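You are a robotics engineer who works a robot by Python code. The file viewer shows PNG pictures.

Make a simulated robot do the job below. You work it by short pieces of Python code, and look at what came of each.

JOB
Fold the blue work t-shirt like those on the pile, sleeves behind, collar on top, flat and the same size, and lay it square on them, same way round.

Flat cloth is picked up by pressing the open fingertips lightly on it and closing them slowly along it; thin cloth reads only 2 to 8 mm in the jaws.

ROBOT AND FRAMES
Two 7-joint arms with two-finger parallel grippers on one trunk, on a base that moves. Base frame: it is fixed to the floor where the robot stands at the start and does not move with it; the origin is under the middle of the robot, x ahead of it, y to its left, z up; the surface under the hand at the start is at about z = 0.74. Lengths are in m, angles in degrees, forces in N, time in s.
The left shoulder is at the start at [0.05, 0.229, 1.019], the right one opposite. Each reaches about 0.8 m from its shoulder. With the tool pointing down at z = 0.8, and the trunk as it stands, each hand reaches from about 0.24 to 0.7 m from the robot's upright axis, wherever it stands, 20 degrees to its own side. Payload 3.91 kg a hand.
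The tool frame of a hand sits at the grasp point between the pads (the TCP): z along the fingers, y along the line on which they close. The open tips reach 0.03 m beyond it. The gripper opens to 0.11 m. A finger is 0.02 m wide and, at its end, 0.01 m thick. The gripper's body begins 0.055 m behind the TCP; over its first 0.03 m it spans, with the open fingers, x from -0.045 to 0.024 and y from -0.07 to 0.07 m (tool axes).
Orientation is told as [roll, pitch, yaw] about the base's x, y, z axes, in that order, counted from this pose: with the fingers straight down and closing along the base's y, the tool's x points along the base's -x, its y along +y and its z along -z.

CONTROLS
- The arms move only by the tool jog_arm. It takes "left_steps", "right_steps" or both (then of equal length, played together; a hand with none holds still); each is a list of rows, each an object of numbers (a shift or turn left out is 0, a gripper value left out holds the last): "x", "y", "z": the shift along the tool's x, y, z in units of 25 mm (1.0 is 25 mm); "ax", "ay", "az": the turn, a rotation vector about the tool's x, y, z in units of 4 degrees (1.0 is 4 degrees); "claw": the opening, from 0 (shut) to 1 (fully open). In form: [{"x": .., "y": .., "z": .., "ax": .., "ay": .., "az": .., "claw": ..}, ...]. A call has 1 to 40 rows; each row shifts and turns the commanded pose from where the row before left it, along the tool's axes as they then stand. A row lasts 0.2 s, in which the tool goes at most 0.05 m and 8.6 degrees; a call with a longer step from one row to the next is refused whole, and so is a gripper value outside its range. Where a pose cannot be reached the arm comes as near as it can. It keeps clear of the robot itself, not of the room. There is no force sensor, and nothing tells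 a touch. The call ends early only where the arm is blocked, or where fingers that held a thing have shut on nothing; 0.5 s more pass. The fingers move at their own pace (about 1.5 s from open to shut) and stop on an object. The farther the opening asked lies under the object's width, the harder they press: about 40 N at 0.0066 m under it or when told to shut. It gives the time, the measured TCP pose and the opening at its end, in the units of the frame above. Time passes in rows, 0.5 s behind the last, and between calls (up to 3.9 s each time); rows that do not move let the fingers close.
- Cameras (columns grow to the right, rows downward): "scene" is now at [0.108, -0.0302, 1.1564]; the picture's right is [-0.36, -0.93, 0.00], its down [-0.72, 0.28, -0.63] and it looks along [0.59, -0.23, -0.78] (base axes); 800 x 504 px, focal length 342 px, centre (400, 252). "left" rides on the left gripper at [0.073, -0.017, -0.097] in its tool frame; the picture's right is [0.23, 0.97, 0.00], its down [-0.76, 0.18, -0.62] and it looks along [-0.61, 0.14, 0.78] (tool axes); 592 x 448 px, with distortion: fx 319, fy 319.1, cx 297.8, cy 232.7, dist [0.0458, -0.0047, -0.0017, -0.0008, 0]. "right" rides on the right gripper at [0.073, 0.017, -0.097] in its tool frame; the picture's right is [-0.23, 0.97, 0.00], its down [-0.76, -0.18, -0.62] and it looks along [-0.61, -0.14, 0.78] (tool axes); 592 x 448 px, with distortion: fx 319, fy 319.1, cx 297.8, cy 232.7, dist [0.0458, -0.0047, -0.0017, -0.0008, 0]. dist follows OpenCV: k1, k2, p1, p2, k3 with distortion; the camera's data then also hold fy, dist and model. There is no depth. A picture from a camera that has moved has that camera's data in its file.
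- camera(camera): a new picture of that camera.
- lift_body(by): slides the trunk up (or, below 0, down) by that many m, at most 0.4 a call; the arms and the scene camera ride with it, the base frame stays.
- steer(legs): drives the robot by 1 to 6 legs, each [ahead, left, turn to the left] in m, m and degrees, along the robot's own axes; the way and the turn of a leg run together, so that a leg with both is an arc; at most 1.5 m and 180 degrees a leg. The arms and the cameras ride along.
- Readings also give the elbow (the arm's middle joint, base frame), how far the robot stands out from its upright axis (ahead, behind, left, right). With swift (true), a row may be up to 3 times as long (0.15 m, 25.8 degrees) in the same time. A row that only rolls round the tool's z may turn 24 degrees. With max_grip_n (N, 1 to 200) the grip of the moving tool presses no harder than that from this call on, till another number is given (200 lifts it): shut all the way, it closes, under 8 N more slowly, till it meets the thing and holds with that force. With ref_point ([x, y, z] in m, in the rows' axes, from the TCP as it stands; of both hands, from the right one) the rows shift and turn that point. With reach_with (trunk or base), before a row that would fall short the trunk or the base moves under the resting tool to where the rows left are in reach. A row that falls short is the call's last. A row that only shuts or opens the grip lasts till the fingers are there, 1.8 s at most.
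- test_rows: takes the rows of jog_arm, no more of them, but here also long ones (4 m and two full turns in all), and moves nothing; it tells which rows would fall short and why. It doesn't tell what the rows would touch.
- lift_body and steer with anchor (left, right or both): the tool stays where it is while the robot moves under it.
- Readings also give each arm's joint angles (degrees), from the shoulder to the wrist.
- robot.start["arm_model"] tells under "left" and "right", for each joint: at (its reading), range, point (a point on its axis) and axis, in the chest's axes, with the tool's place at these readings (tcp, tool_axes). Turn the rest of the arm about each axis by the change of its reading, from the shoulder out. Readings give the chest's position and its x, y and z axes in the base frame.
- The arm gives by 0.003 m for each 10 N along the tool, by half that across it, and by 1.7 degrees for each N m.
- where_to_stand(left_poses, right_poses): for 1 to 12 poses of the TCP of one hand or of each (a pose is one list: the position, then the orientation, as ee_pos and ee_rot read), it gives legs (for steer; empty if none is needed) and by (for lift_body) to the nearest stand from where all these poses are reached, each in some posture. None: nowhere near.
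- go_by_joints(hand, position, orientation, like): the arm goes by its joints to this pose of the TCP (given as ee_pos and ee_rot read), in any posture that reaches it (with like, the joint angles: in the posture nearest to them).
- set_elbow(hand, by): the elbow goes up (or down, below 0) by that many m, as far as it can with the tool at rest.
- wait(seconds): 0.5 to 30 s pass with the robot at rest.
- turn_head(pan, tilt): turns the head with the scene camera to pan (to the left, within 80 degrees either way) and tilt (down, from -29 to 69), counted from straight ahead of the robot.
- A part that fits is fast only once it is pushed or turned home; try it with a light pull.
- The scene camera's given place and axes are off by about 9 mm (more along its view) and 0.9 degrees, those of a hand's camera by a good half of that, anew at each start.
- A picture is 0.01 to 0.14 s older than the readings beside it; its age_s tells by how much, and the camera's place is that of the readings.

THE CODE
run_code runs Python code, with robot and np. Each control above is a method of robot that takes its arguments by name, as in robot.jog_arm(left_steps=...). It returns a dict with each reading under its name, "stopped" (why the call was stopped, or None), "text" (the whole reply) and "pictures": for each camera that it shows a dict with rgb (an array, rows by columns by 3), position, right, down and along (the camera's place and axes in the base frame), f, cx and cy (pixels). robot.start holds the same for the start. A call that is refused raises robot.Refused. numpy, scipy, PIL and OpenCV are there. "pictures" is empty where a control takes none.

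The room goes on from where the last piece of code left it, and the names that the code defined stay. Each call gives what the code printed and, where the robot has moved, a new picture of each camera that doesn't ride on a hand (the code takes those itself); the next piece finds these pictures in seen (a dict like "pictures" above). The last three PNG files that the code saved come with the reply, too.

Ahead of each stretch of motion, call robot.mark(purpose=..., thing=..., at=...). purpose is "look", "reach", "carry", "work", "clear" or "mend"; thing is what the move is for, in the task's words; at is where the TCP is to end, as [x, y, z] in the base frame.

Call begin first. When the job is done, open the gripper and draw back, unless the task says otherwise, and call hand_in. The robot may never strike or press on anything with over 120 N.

Request:
begin()

```text
The code runs in /workdir/runs/start0.
clock: 0.0
left_ee_pos: [0.4899, 0.1456, 1.0517]
left_ee_rot: [0.1, -0.3, 0.5]
left_gripper_width: 0.1099
left_joint angles: [128.5, 26.9, -108.7, 78.0, -57.3, 97.5, -131.9]
left_elbow: [0.2769, 0.3531, 1.1921]
right_ee_pos: [0.3702, -0.29, 1.0398]
right_ee_rot: [0.0, 0.4, 0.2]
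right_gripper_width: 0.1099
right_joint angles: [150.4, 57.8, -124.4, 108.5, -56.3, 99.8, -136.2]
right_elbow: [0.1479, -0.483, 1.1691]
trunk travel left (down, up): [-0.239, 0.264]
robot x, y, heading: [-0.0056, -0.0011, 0.2]
stands out: [0.54, 0.3, 0.42, 0.56]
chest position: [0.0001, -0.0, 1.019]
chest axes: [[1.0, 0.0, 0.0], [0.0, 1.0, 0.0], [0.0, 0.0, 1.0]]
head pan, tilt: [-21.0, 50.9]
at 0 s; pictures: scene
```

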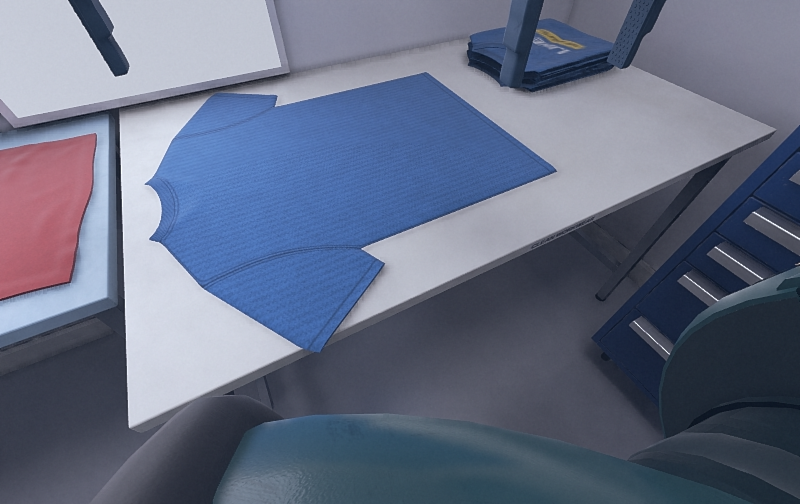

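```python
from PIL import Image
import json
print(robot.start.keys())
for k,v in robot.start.items():
    if k not in ('pictures','text'): print(k, v)
P={}
for c in ['scene','left','right']:
    r=robot.camera(camera=c)
    p=r['pictures'][c]; P[c]=p
    print(c,{k:v for k,v in p.items() if k!='rgb'})
    im=Image.fromarray(p['rgb']); im=im.resize((im.width*2,im.height*2),Image.LANCZOS); im.save(f'{c}0.png')
```

```text
dict_keys(['stopped', 'text', 'clock', 'left_ee_pos', 'left_ee_rot', 'left_gripper_width', 'left_joint angles', 'left_elbow', 'right_ee_pos', 'right_ee_rot', 'right_gripper_width', 'right_joint angles', 'right_elbow', 'trunk travel left (down, up)', 'robot x, y, heading', 'stands out', 'chest position', 'chest axes', 'head pan, tilt', 'pictures', 'arm_model'])
stopped None
clock 0.0
left_ee_pos [0.4899, 0.1456, 1.0517]
left_ee_rot [0.1, -0.3, 0.5]
left_gripper_width 0.1099
left_joint angles [128.5, 26.9, -108.7, 78.0, -57.3, 97.5, -131.9]
left_elbow [0.2769, 0.3531, 1.1921]
right_ee_pos [0.3702, -0.29, 1.0398]
right_ee_rot [0.0, 0.4, 0.2]
right_gripper_width 0.1099
right_joint angles [150.4, 57.8, -124.4, 108.5, -56.3, 99.8, -136.2]
right_elbow [0.1479, -0.483, 1.1691]
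trunk travel left (down, up) [-0.239, 0.264]
robot x, y, heading [-0.0056, -0.0011, 0.2]
stands out [0.54, 0.3, 0.42, 0.56]
chest position [0.0001, -0.0, 1.019]
chest axes [[1.0, 0.0, 0.0], [0.0, 1.0, 0.0], [0.0, 0.0, 1.0]]
head pan, tilt [-21.0, 50.9]
arm_model {'left': {'at': [128.54, 26.94, -108.67, 78.02, -57.26, 97.46, -131.93], 'range': [[-66.0, 170.0], [-23.0, 147.0], [-147.0, 147.0], [2.0, 144.0], [-164.0, 164.0], [-115.0, 115.0], [-172.0, 172.0]], 'point': [[0.05, 0.1646, 0.0], [0.05, 0.229, 0.0], [0.1148, 0.2711, 0.0517], [0.2769, 0.3525, 0.1726], [0.3524, 0.2946, 0.196], [0.4887, 0.1453, 0.223], [0.489, 0.1453, 0.168]], 'axis': [[0.0, -1.0, 0.0], [-0.6231, 0.0, 0.7821], [-0.6973, -0.453, -0.5555], [0.4769, 0.2854, -0.8313], [-0.6682, 0.7321, -0.132], [0.7382, 0.6746, 0.0045], [-0.0048, -0.0015, 1.0]], 'slides': [False, False, False, False, False, False, False], 'tcp': [0.4897, 0.1455, 0.033], 'tool_axes': [[-1.0, -0.0085, -0.0048], [-0.0085, 1.0, 0.0014], [0.0048, 0.0015, -1.0]]}, 'right': {'at': [150.44, 57.8, -124.38, 108.49, -56.26, 99.75, -136.16], 'range': [[-66.0, 170.0], [-23.0, 147.0], [-147.0, 147.0], [2.0, 144.0], [-164.0, 164.0], [-115.0, 115.0], [-172.0, 172.0]], 'point': [[0.05, -0.1646, 0.0], [0.05, -0.229, 0.0], [0.0744, -0.3077, 0.0431], [0.1482, -0.4825, 0.1503], [0.2266, -0.43, 0.177], [0.3712, -0.2901, 0.2107], [0.3709, -0.2901, 0.1557]], 'axis': [[0.0, -1.0, 0.0], [0.8699, 0.0, -0.4933], [0.2629, -0.8462, 0.4635], [-0.4823, 0.3009, 0.8227], [0.7092, 0.6855, 0.165], [-0.6955, 0.7185, 0.0046], [-0.0064, 0.0002, -1.0]], 'slides': [False, False, False, False, False, False, False], 'tcp': [0.37, -0.2901, 0.0207], 'tool_axes': [[-1.0, -0.004, 0.0064], [-0.004, 1.0, 0.0003], [-0.0064, 0.0002, -1.0]]}}
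scene {'position': array([ 0.108 , -0.0302,  1.1564]), 'right': array([-0.358 , -0.9337,  0.    ]), 'down': array([-0.7242,  0.2777, -0.6312]), 'along': array([ 0.5893, -0.226 , -0.7757]), 'f': 342.2, 'cx': 400.0, 'cy': 252.0, 'age_s': 0.029}
left {'position': array([0.4154, 0.1278, 1.1487]), 'right': array([-0.2356,  0.9719,  0.001 ]), 'down': array([0.757 , 0.1829, 0.6272]), 'along': array([ 0.6094,  0.1485, -0.7788]), 'f': 319.0, 'cx': 297.8, 'cy': 232.7, 'fy': 319.1, 'dist': array([ 0.0458, -0.0047, -0.0017, -0.0008,  0.    ]), 'model': 'radial', 'age_s': 0.022}
right {'position': array([ 0.2967, -0.2732,  1.1366]), 'right': array([ 2.232e-01,  9.748e-01, -4.000e-04]), 'down': array([ 0.7662, -0.1751,  0.6183]), 'along': array([ 0.6027, -0.1382, -0.7859]), 'f': 319.0, 'cx': 297.8, 'cy': 232.7, 'fy': 319.1, 'dist': array([ 0.0458, -0.0047, -0.0017, -0.0008,  0.    ]), 'model': 'radial', 'age_s': 0.038}
at 0 s; pictures: scene0.png, left0.png, right0.png
```

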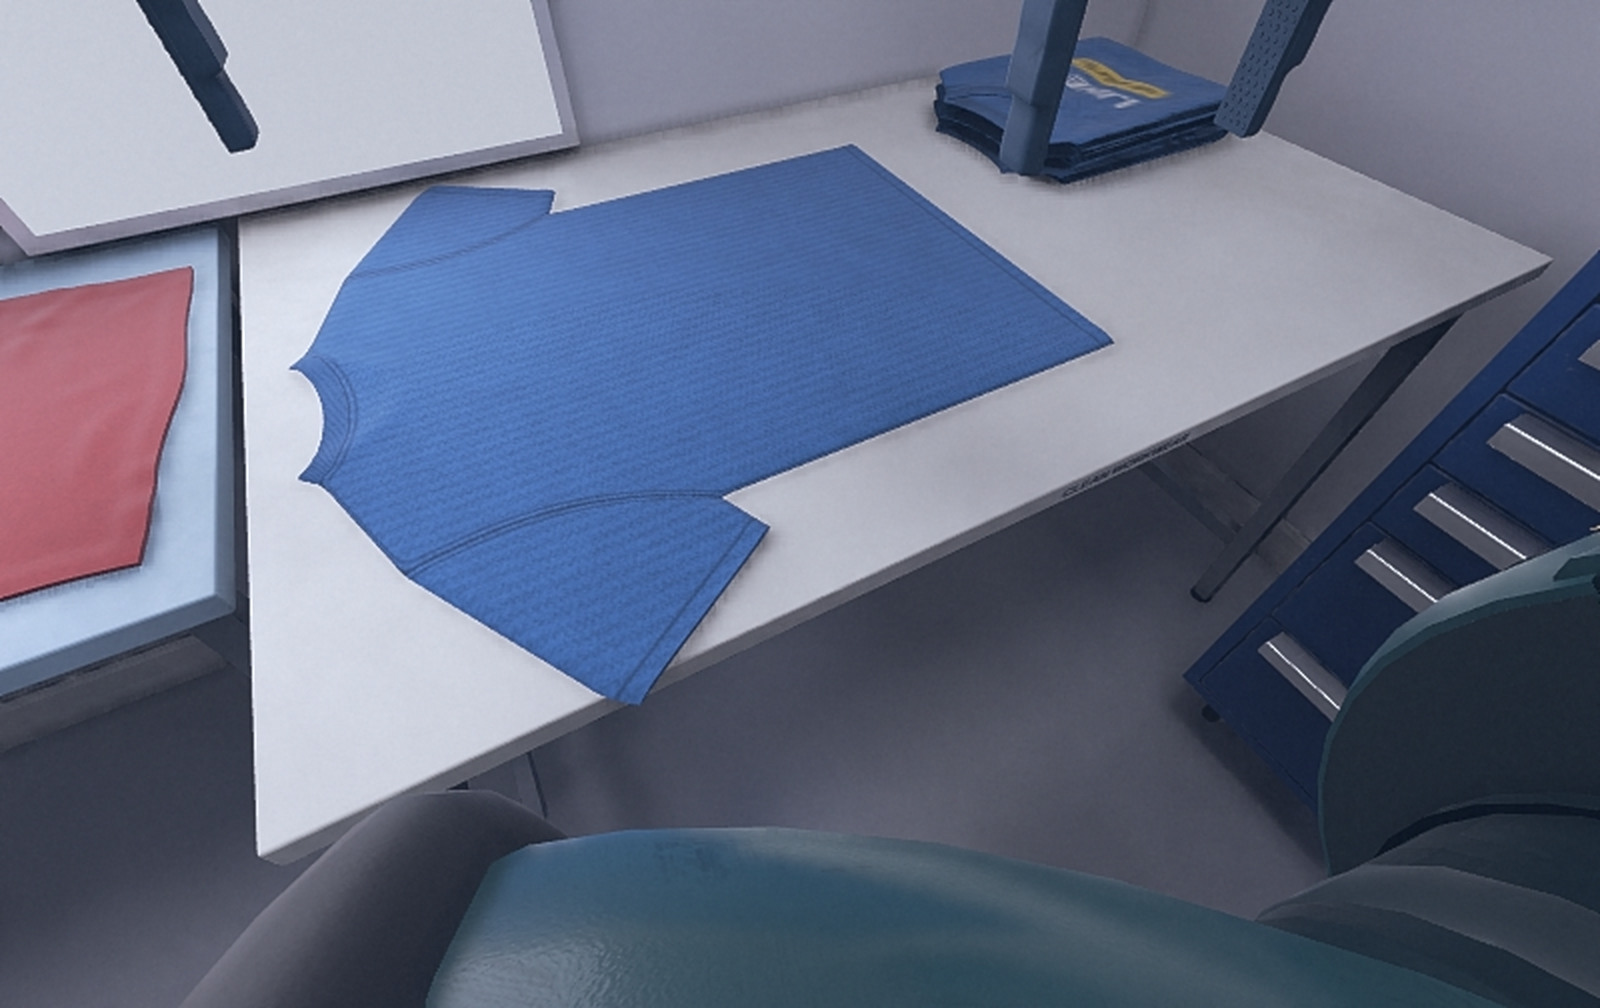

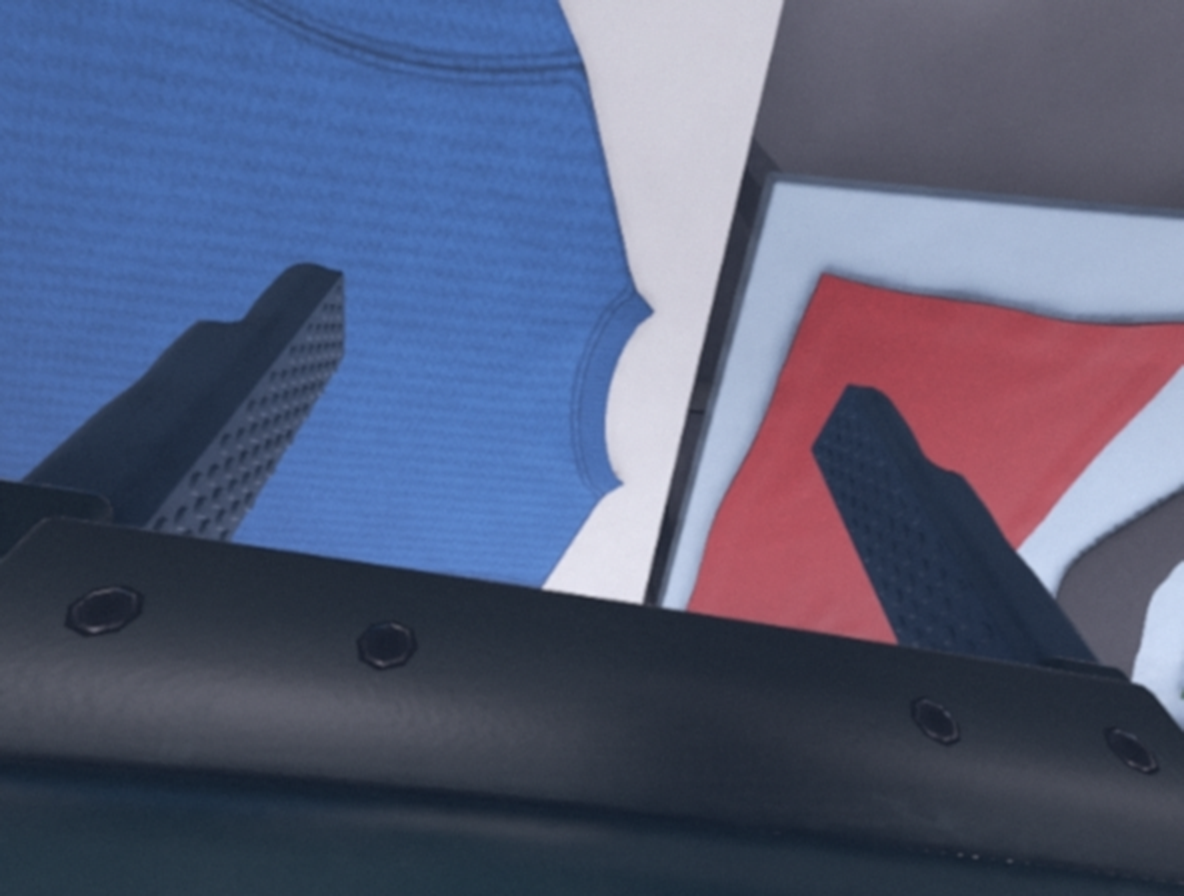

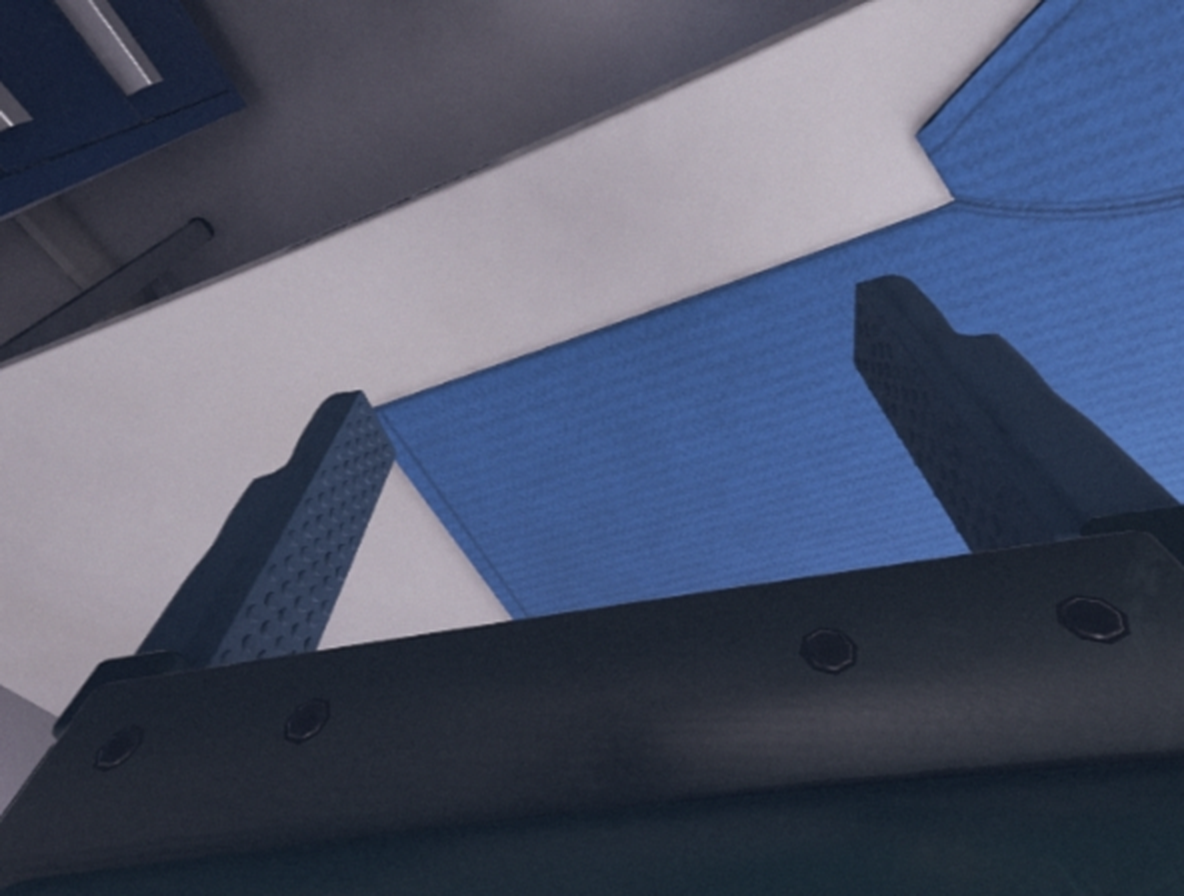

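```python
import cv2
def ray(p,u,v):
    if 'dist' in p:
        K=np.array([[p['f'],0,p['cx']],[0,p['fy'],p['cy']],[0,0,1]])
        x,y=cv2.undistortPoints(np.array([[[u,v]]],float),K,np.array(p['dist']))[0,0]
    else:
        x=(u-p['cx'])/p['f']; y=(v-p['cy'])/p['f']
    return np.array(p['right'])*x+np.array(p['down'])*y+np.array(p['along'])
def bp(p,u,v,z=0.74):
    d=ray(p,u,v); o=np.array(p['position']); return o+d*(z-o[2])/d[2]
def proj(p,X):
    X=np.asarray(X,float); d=X-np.array(p['position'])
    zz=d@np.array(p['along']); x=d@np.array(p['right'])/zz; y=d@np.array(p['down'])/zz
    if 'dist' in p:
        k1,k2,p1,p2,k3=p['dist']; r2=x*x+y*y; s=1+k1*r2+k2*r2*r2+k3*r2**3
        x,y=x*s+2*p1*x*y+p2*(r2+2*x*x), y*s+p1*(r2+2*y*y)+2*p2*x*y
    u=p['cx']+p['f']*x; v=p['cy']+p.get('fy',p['f'])*y
    return np.stack([np.where(zz>0.01,u,-1e4),np.where(zz>0.01,v,-1e4)],-1)
def ortho(p,x0=0.1,x1=1.1,y0=-1.1,y1=0.4,z=0.74,s=1000,grid=0.1,name=None):
    # image: up = +x, left = +y
    xs=x1-np.arange(int((x1-x0)*s))/s; ys=y1-np.arange(int((y1-y0)*s))/s
    X,Y=np.meshgrid(xs,ys,indexing='ij')
    uv=proj(p,np.stack([X,Y,np.full_like(X,z)],-1)).astype(np.float32)
    im=cv2.remap(p['rgb'],uv[...,0],uv[...,1],cv2.INTER_CUBIC)
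    if grid:
        ov=im.copy()
        for x in np.arange(np.ceil(x0/grid)*grid,x1,grid):
            r=int(round((x1-x)*s)); cv2.line(ov,(0,r),(im.shape[1],r),(255,255,0),1); cv2.putText(im,f'{x:.2f}',(2,r-2),0,0.45,(255,60,0),1);cv2.putText(ov,f'{x:.2f}',(2,r-2),0,0.45,(255,60,0),1)
        for y in np.arange(np.ceil(y0/grid)*grid,y1,grid):
            c=int(round((y1-y)*s)); cv2.line(ov,(c,0),(c,im.shape[0]),(255,255,0),1); cv2.putText(im,f'{y:.2f}',(c+2,12),0,0.45,(255,60,0),1);cv2.putText(ov,f'{y:.2f}',(c+2,12),0,0.45,(255,60,0),1)
        im=cv2.addWeighted(im,0.7,ov,0.3,0)
    if name: Image.fromarray(im).save(name)
    return im
ortho(P['scene'],name='o.png',y0=-1.2,x1=1.15)
def crop(p,box,k,name):
    im=Image.fromarray(p['rgb']).crop(box); im.resize((im.width*k,im.height*k),Image.LANCZOS).save(name)
crop(P['scene'],(440,0,660,110),7,'c.png')
S=P['scene']
pts=dict(hem_far=(426,72.5),hem_near=(556.5,171),pit_near=(361.5,248),slv_near_lo=(385,263),slv_near_hi=(319.5,352),sh_near=(204,288),neck_near=(149,239),neck_far=(144.5,184),sh_far=(174,138),slv_far_hi=(213.5,93),slv_far_lo=(277.5,95.5),pit_far=(275,106.5),t_nl=(129,427),t_nr=(776,129.5),t_fl=(119,109))
for k,v in pts.items(): print(k,bp(S,*v).round(3))
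print(bp(P['left'],326.5,156),bp(P['left'],311,241.5),bp(P['left'],292,33))
print(bp(P['right'],459,68),bp(P['right'],477,100),bp(P['right'],187,203))
```

```text
hem_far [ 0.99  -0.445  0.74 ]
hem_near [ 0.505 -0.508  0.74 ]
pit_near [ 0.454 -0.098  0.74 ]
slv_near_lo [ 0.412 -0.122  0.74 ]
slv_near_hi [0.308 0.002 0.74 ]
sh_near [0.463 0.137 0.74 ]
neck_near [0.595 0.218 0.74 ]
neck_far [0.749 0.236 0.74 ]
sh_far [0.894 0.189 0.74 ]
slv_far_hi [1.076 0.103 0.74 ]
slv_far_lo [ 1.005 -0.046  0.74 ]
pit_far [ 0.952 -0.033  0.74 ]
t_nl [0.298 0.218 0.74 ]
t_nr [ 0.453 -1.054  0.74 ]
t_fl [1.073 0.315 0.74 ]
[0.59450785 0.21223335 0.74      ] [0.74845926 0.23180025 0.74      ] [0.46771624 0.13454152 0.74      ]
[ 0.41484519 -0.11706623  0.74      ] [ 0.45499505 -0.09364079  0.74      ] [ 0.51082547 -0.48886569  0.74      ]
at 0 s; pictures: o.png, c.png
```

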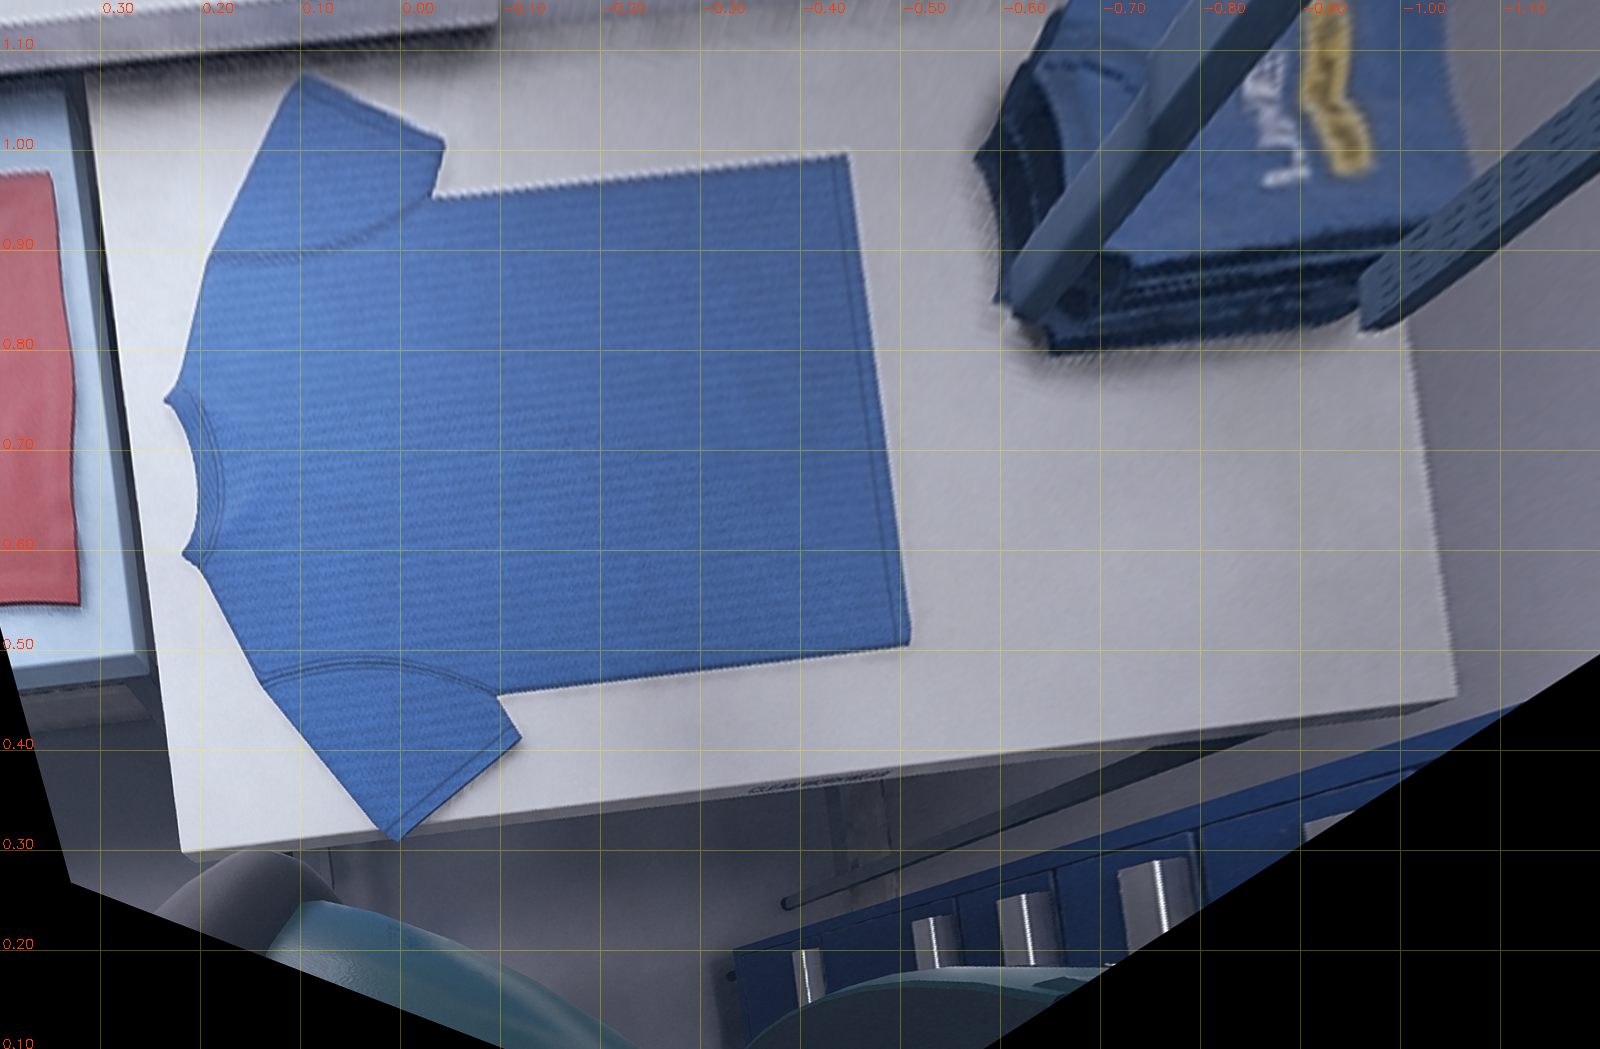

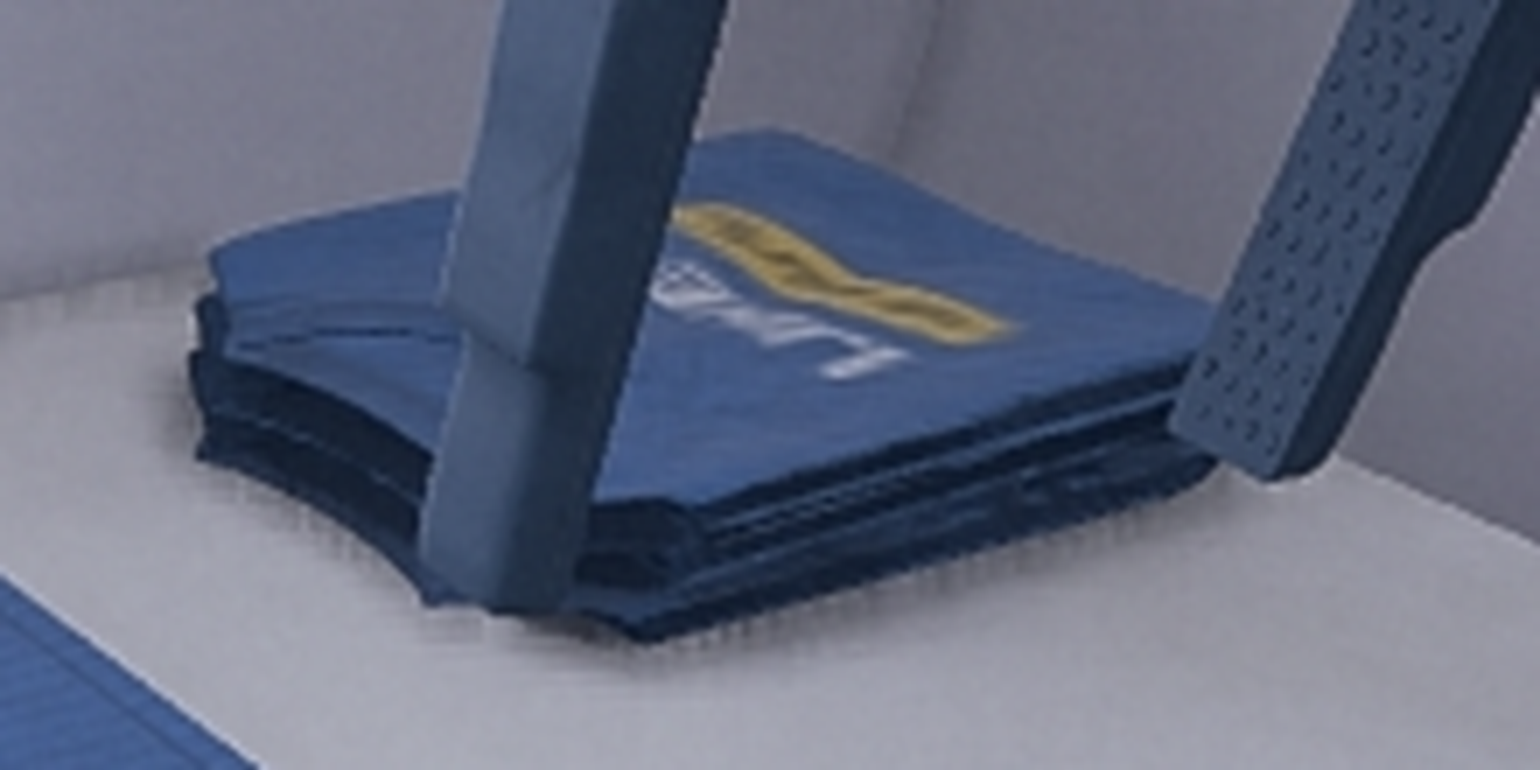

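```python
robot.mark(purpose="look",thing="the pile and the room beside the table",at=[0.3702,-0.29,1.0398])
r=robot.turn_head(pan=-62,tilt=42)
print(r['text'])
p=robot.camera(camera='scene')['pictures']['scene']; P['s1']=p
def save(p,name,k=2):
    im=Image.fromarray(p['rgb']); im.resize((int(im.width*k),int(im.height*k)),Image.LANCZOS).save(name)
save(p,'s1.png')
print({k:v for k,v in p.items() if k!='rgb'})
```

```text
clock: 1.5
left_ee_pos: [0.4899, 0.1456, 1.0517]
left_ee_rot: [0.1, -0.3, 0.5]
left_gripper_width: 0.1099
left_joint angles: [128.5, 26.9, -108.7, 78.0, -57.3, 97.5, -131.9]
left_elbow: [0.2769, 0.3531, 1.1921]
right_ee_pos: [0.3702, -0.29, 1.0398]
right_ee_rot: [0.0, 0.4, 0.2]
right_gripper_width: 0.1099
right_joint angles: [150.4, 57.8, -124.4, 108.5, -56.3, 99.8, -136.2]
right_elbow: [0.1479, -0.483, 1.1691]
trunk travel left (down, up): [-0.239, 0.264]
robot x, y, heading: [-0.0056, -0.0011, 0.2]
stands out: [0.54, 0.3, 0.42, 0.56]
chest position: [0.0001, -0.0, 1.019]
chest axes: [[1.0, 0.0, 0.0], [0.0, 1.0, 0.0], [0.0, 0.0, 1.0]]
head pan, tilt: [-62.0, 42.0]
{'position': array([ 0.073 , -0.0822,  1.1701]), 'right': array([-0.8827, -0.47  ,  0.    ]), 'down': array([-0.3145,  0.5907, -0.7431]), 'along': array([ 0.3492, -0.6559, -0.6692]), 'f': 342.2, 'cx': 400.0, 'cy': 252.0, 'age_s': 0.041}
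at 1 s; pictures: scene, s1.png
```

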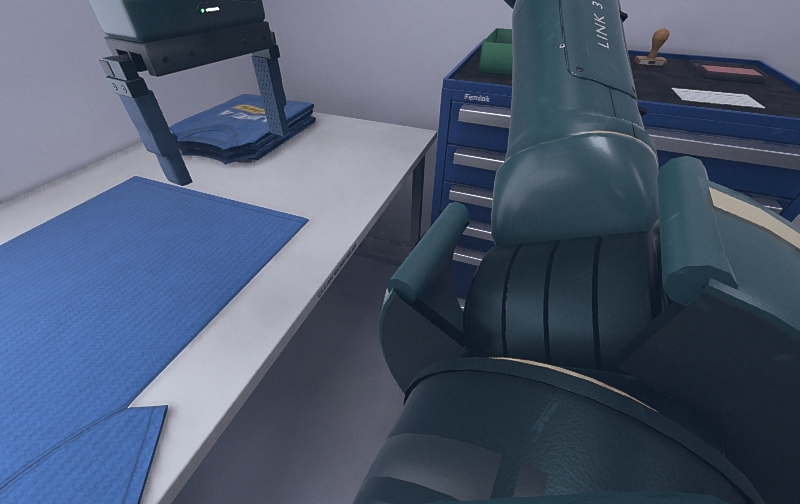

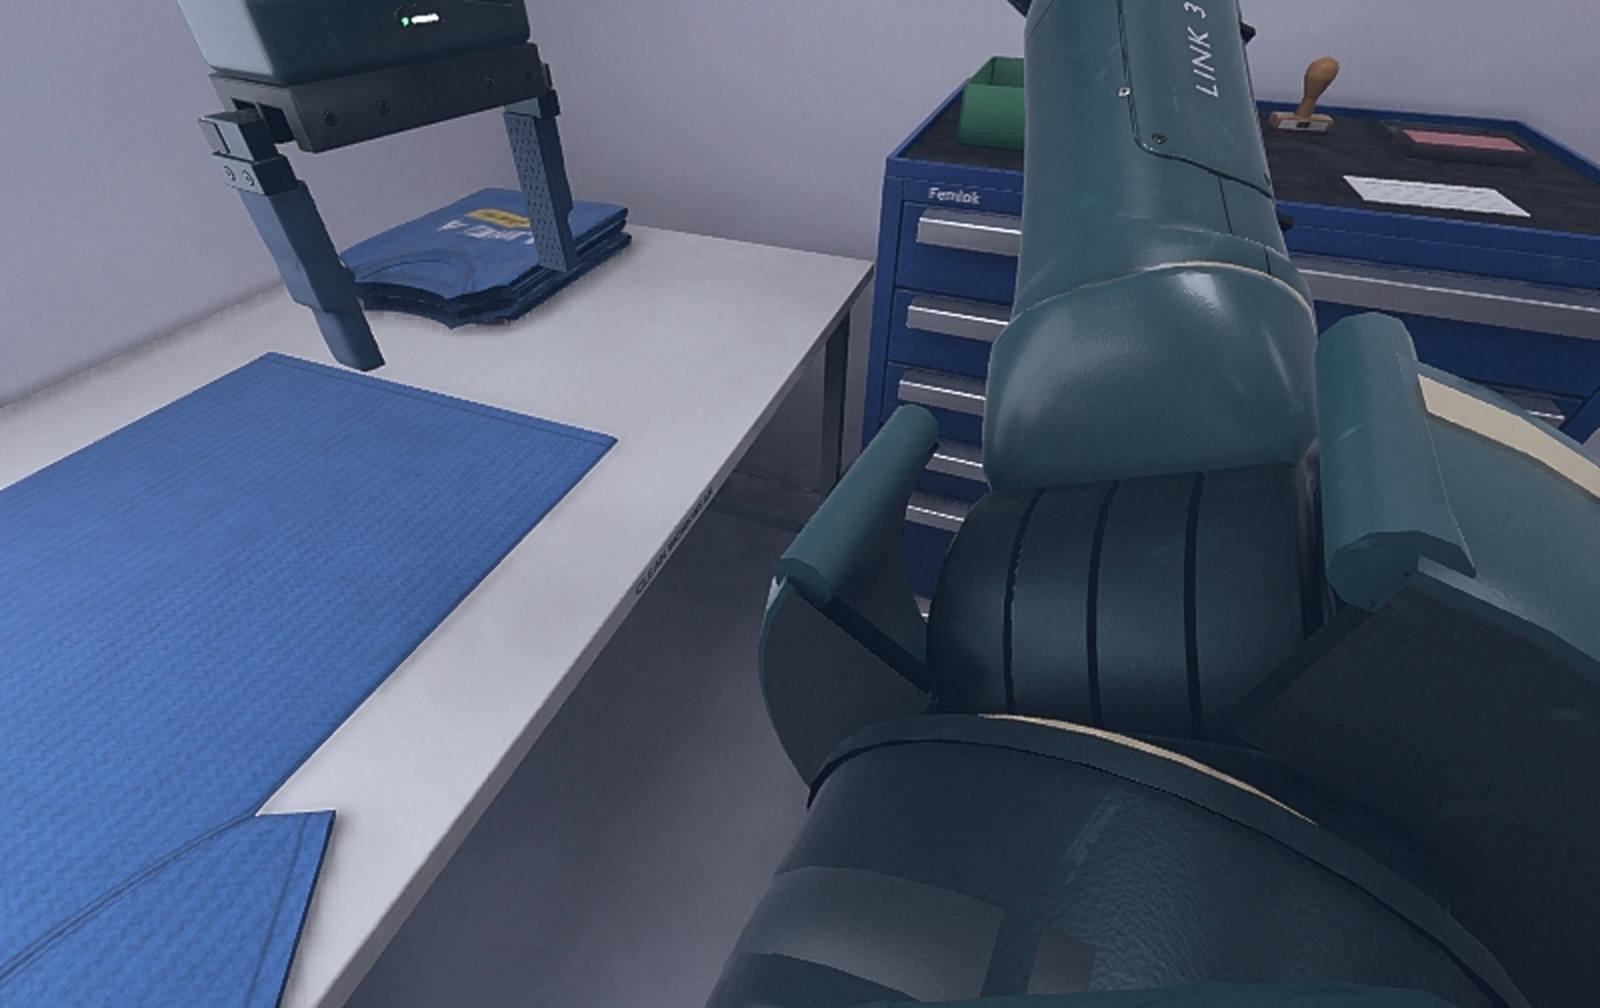

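```python
S1=P['s1']
TH=np.radians(7.0); U=np.array([np.cos(TH),np.sin(TH),0]); V=np.array([-np.sin(TH),np.cos(TH),0])
def uv(X): X=np.asarray(X); return np.array([X@U,X@V,X[2]])
def xy(u,v,z): return U*u+V*v+np.array([0,0,z])
def tri(obs):
    A=np.zeros((3,3));b=np.zeros(3)
    for p,u,v in obs:
        d=ray(p,u,v);d/=np.linalg.norm(d);M=np.eye(3)-np.outer(d,d);A+=M;b+=M@np.array(p['position'])
    X=np.linalg.solve(A,b); return X,[ (proj(p,X)-[u,v]).round(1) for p,u,v in obs]
print('hem',uv(bp(S1,308.5,219.5)),uv(bp(S1,135,176)),'pit',uv(bp(S1,128,407.5)),uv(bp(S1,167.5,406)),'corner',uv(bp(S1,437,130.5)))
for z in (0,0.05,0.1): print('cab bottom',z,uv(bp(S,592,338,z)),'leg',uv(bp(S,599,298,z)),'caster',uv(bp(S,606,359,z)))
for z in (0.85,0.9,0.95,1.0): print('cab top',z,uv(bp(S1,444,79,z)),uv(bp(S1,799,118,z)),uv(bp(S1,760,62,z)))
R0=P['right']
for z in (0,0.05,0.1): print('R: cab',z,uv(bp(R0,122,53,z)),'leg',uv(bp(R0,102,112,z)))
print(tri([(S,592,338),(R0,122,53)]),tri([(S,599,298),(R0,102,112)]))
crop(S1,(150,80,330,180),8,'c.png')
def orthouv(p,u0=0.25,u1=1.15,v0=-1.15,v1=0.3,z=0.74,s=1000,grid=0.1,name=None):
    us=u1-np.arange(int((u1-u0)*s))/s; vs=v1-np.arange(int((v1-v0)*s))/s
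    A,B=np.meshgrid(us,vs,indexing='ij')
    W=A[...,None]*U+B[...,None]*V+np.array([0,0,z])
    m=proj(p,W).astype(np.float32)
    im=cv2.remap(p['rgb'],m[...,0],m[...,1],cv2.INTER_CUBIC)
    if grid:
        ov=im.copy()
        for x in np.arange(np.ceil(u0/grid-1e-6)*grid,u1,grid):
            r=int(round((u1-x)*s)); cv2.line(ov,(0,r),(im.shape[1],r),(255,255,0),1)
            for q in (im,ov): cv2.putText(q,f'{x:.2f}',(2,r-2),0,0.45,(255,60,0),1)
        for y in np.arange(np.ceil(v0/grid-1e-6)*grid,v1,grid):
            c=int(round((v1-y)*s)); cv2.line(ov,(c,0),(c,im.shape[0]),(255,255,0),1)
            for q in (im,ov): cv2.putText(q,f'{y:.2f}',(c+2,12),0,0.45,(255,60,0),1)
        im=cv2.addWeighted(im,0.72,ov,0.28,0)
    if name: Image.fromarray(im).save(name)
    return im
a=orthouv(S1,0.6,1.15,-1.2,-0.55,z=0.74,s=1200,grid=0.05);b=orthouv(S1,0.6,1.15,-1.2,-0.55,z=0.795,s=1200,grid=0.05)
Image.fromarray(np.hstack([a,b])).save('o.png')
a=orthouv(S,0.6,1.15,-1.2,-0.55,z=0.74,s=1200,grid=0.05);b=orthouv(S,0.6,1.15,-1.2,-0.55,z=0.795,s=1200,grid=0.05)
Image.fromarray(np.hstack([a,b])).save('o2.png')
```

```text
hem [ 0.44973608 -0.56246701  0.74      ] [ 0.95207103 -0.56339131  0.74      ] pit [ 0.44664906 -0.14363926  0.74      ] [ 0.40217442 -0.16274009  0.74      ] corner [ 0.32877231 -1.10287458  0.74      ]
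cab bottom 0 [ 0.25452654 -0.90972752  0.        ] leg [ 0.36216982 -1.06546077  0.        ] caster [ 0.17575257 -0.89162925  0.        ]
cab bottom 0.05 [ 0.24799714 -0.87225819  0.05      ] leg [ 0.35098618 -1.0212579   0.05      ] caster [ 0.17262917 -0.85494244  0.05      ]
cab bottom 0.1 [ 0.24146774 -0.83478885  0.1       ] leg [ 0.33980254 -0.97705503  0.1       ] caster [ 0.16950577 -0.81825563  0.1       ]
cab top 0.85 [ 0.35477298 -1.24154805  0.85      ] [-0.55338054 -1.23868707  0.85      ] [-0.66348975 -1.85930119  0.85      ]
cab top 0.9 [ 0.30910994 -1.06175044  0.9       ] [-0.45718892 -1.05933635  0.9       ] [-0.55009894 -1.58300981  0.9       ]
cab top 0.95 [ 0.2634469  -0.88195283  0.95      ] [-0.3609973  -0.87998563  0.95      ] [-0.43670814 -1.30671842  0.95      ]
cab top 1.0 [ 0.21778386 -0.70215522  1.        ] [-0.26480568 -0.70063491  1.        ] [-0.32331733 -1.03042704  1.        ]
R: cab 0 [ 0.25597759 -0.88199884  0.        ] leg [ 0.37887588 -1.06485001  0.        ]
R: cab 0.05 [ 0.25620706 -0.85671833  0.05      ] leg [ 0.37369894 -1.03152572  0.05      ]
R: cab 0.1 [ 0.25643652 -0.83143781  0.1       ] leg [ 0.368522   -0.99820143  0.1       ]
(array([ 0.35164195, -0.81033559,  0.07729565]), [array([-2.4, -0.8]), array([-2.7, -1.8])]) (array([ 0.50781236, -1.04212946, -0.04033591]), [array([-2. , -0.6]), array([-2.3, -1.3])])
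at 1 s; pictures: c.png, o.png, o2.png
```

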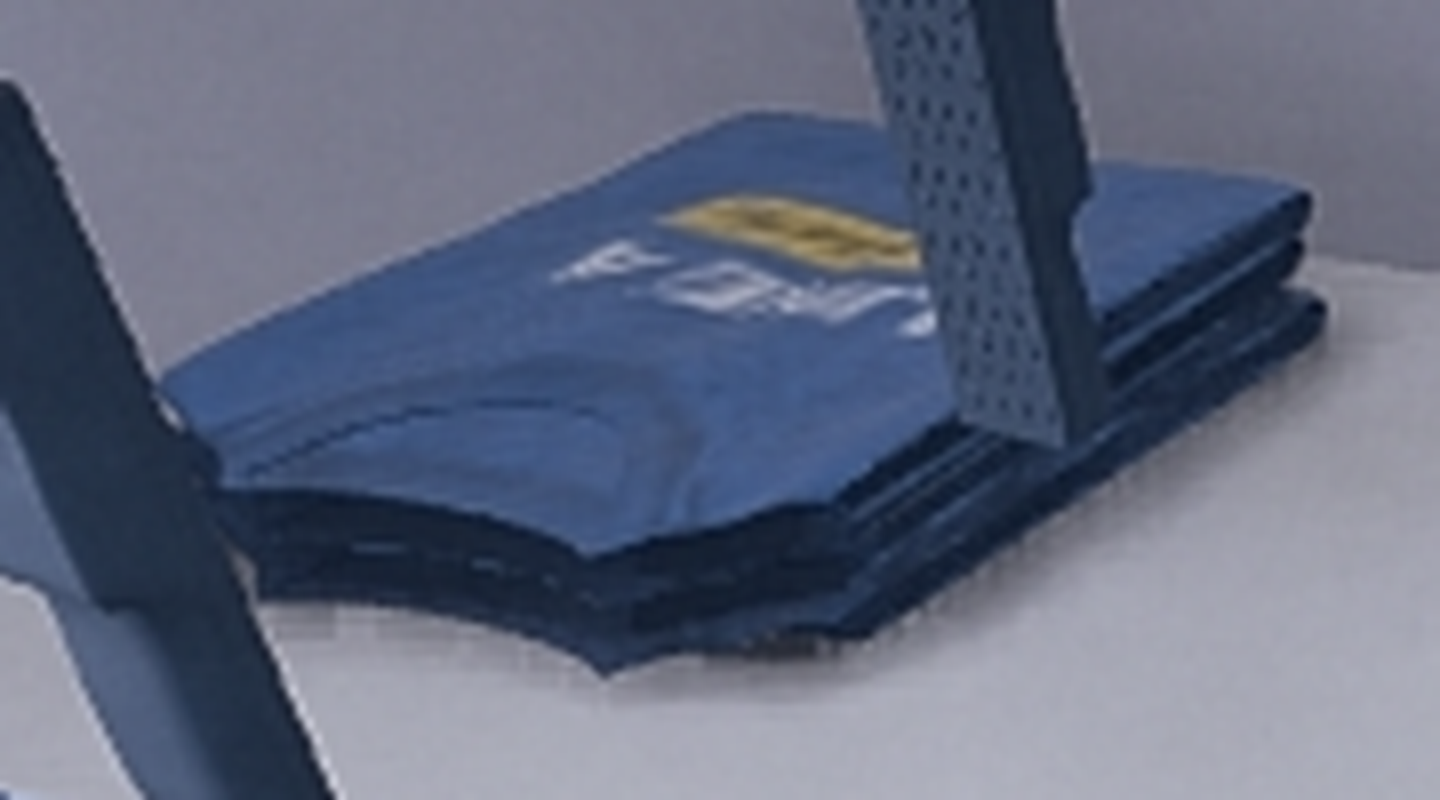

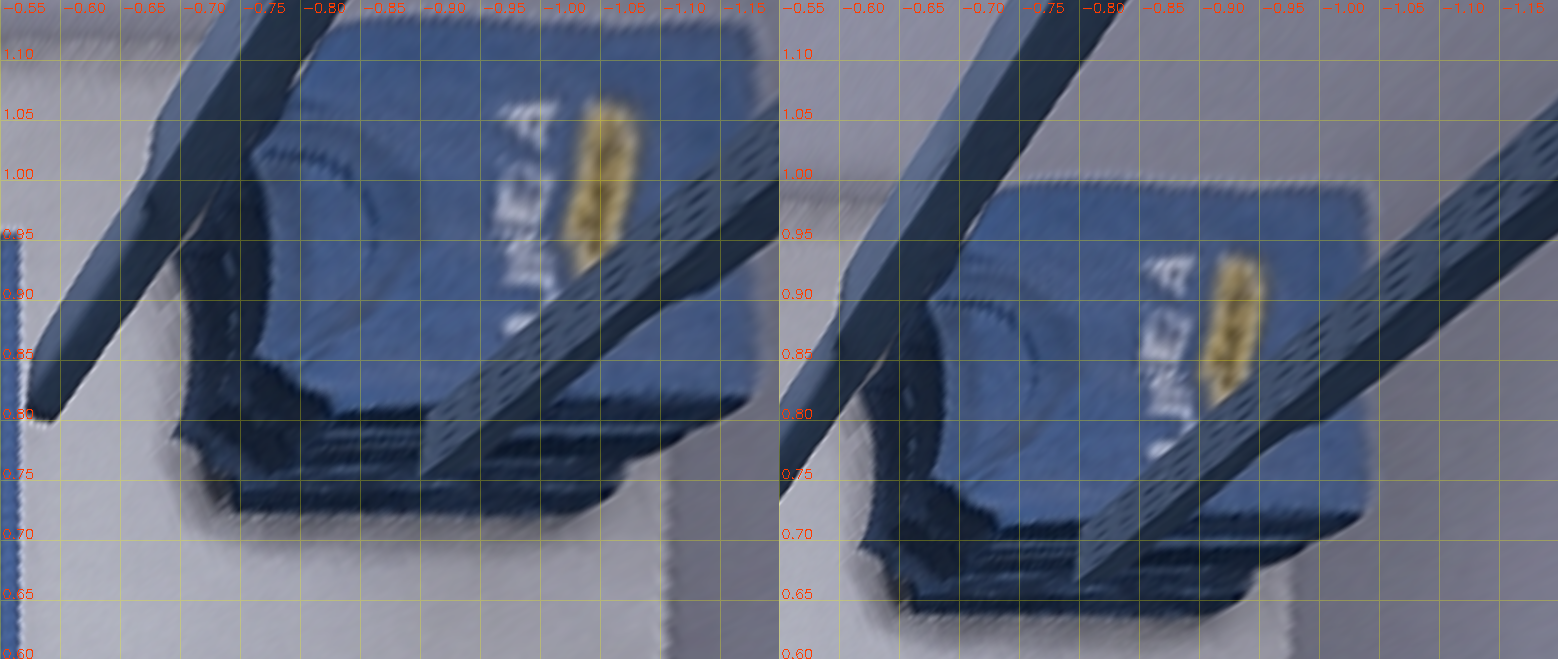

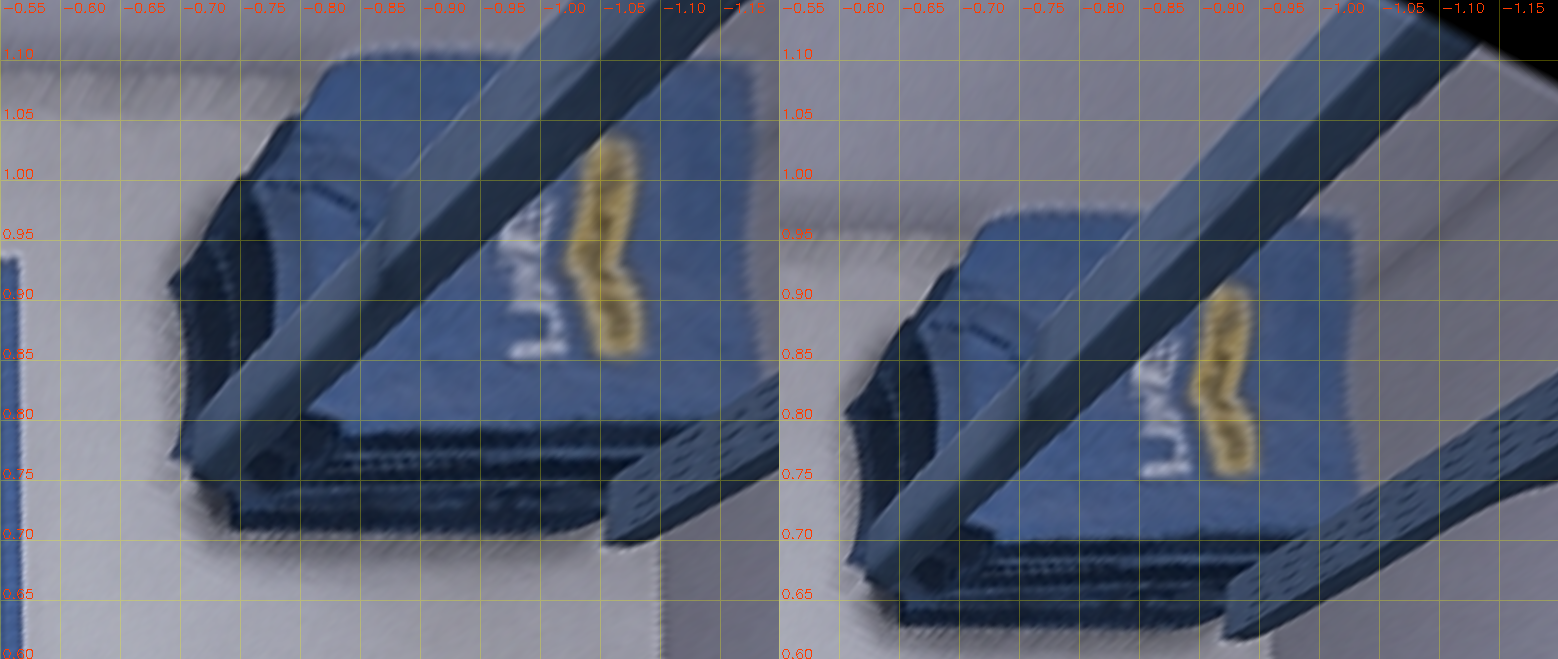

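```python
from scipy.spatial.transform import Rotation as Rot, Slerp
R0m=np.diag([-1.,1,-1])
def R_rpy(r): return Rot.from_euler('xyz',r,degrees=True).as_matrix()@R0m
def rpy_R(R): return Rot.from_matrix(R@R0m).as_euler('xyz',degrees=True)
ST=dict(r)
def upd(r):
    global ST
    for k,v in r.items():
        if k not in('pictures',): ST[k]=v
    return r
def pose(h): return np.array(ST[h+'_ee_pos'],float),R_rpy(ST[h+'_ee_rot'])
def show():
    for h in('left','right'):
        print(h,'uv',uv(ST[h+'_ee_pos']).round(4),'rot',ST[h+'_ee_rot'],'w',ST[h+'_gripper_width'],'q',ST[h+'_joint angles'],'elb',uv(ST[h+'_elbow']).round(3))
    b=ST['robot x, y, heading']; print('t',ST['clock'],'base uv',uv([b[0],b[1],0]).round(4)[:2],'head',b[2],'chest',uv(ST['chest position']).round(4),'out',ST['stands out'],'stopped',ST['stopped'])
def rows_from(p0,R0,poses,claws=None):
    rows=[];p=p0;R=R0
    for i,(q,Q) in enumerate(poses):
        d=R.T@(q-p)/0.025; a=Rot.from_matrix(R.T@Q).as_rotvec(degrees=True)/4
        row=dict(x=float(d[0]),y=float(d[1]),z=float(d[2]),ax=float(a[0]),ay=float(a[1]),az=float(a[2]))
        if claws is not None and claws[i] is not None: row['claw']=float(claws[i])
        rows.append(row);p=q;R=Q
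    return rows
def ease(n,k=0.5):
    t=np.arange(1,n+1)/n
    return (1-k)*t+k*(0.5-0.5*np.cos(np.pi*t))
def line(p0,R0,p1,R1,n,k=0.5):
    rv=Rot.from_matrix(R1@R0.T).as_rotvec()
    return [(p0+(p1-p0)*s,Rot.from_rotvec(rv*s).as_matrix()@R0) for s in ease(n,k)]
def snap(c,key=None,name=None,k=2):
    p=robot.camera(camera=c)['pictures'][c]
    p=dict(p); p['cam']=c; p['st']={kk:ST[kk] for kk in ST if kk!='text'}
    if key: P[key]=p
    if name: save(p,name,k)
    return p
p0,Rr=pose('right')
rows=[dict(az=5.4) for i in range(7)]
t=robot.test_rows(right_steps=rows); print(t['text'])
```

```text
every row is in reach
at 1 s; pictures: scene
```

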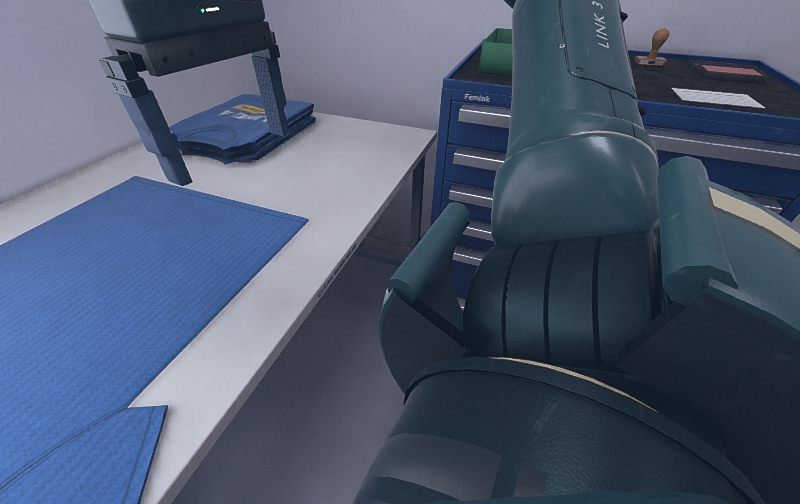

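```python
robot.mark(purpose="look",thing="room between the robot's base and the table",at=[0.3702,-0.29,1.0398])
r=upd(robot.jog_arm(right_steps=[dict(az=5.9,claw=0.4) for i in range(6)])); show()
p=snap('right','r1','r1.png')
```

```text
left uv [0.5039 0.085  1.0517] rot [0.1, -0.3, 0.5] w 0.1099 q [128.6, 26.9, -108.7, 78.0, -57.2, 97.5, -131.9] elb [0.318 0.316 1.191]
right uv [ 0.3322 -0.3329  1.0398] rot [-0.4, -0.4, -141.5] w 0.0443 q [149.6, 58.0, -123.3, 108.3, -56.4, 100.3, 5.8] elb [ 0.09  -0.498  1.167]
t 3.1 base uv [-0.0057 -0.0004] head 0.2 chest [1.0000e-04 1.0000e-04 1.0188e+00] out [0.54, 0.3, 0.42, 0.56] stopped None
at 3 s; pictures: scene, r1.png
```

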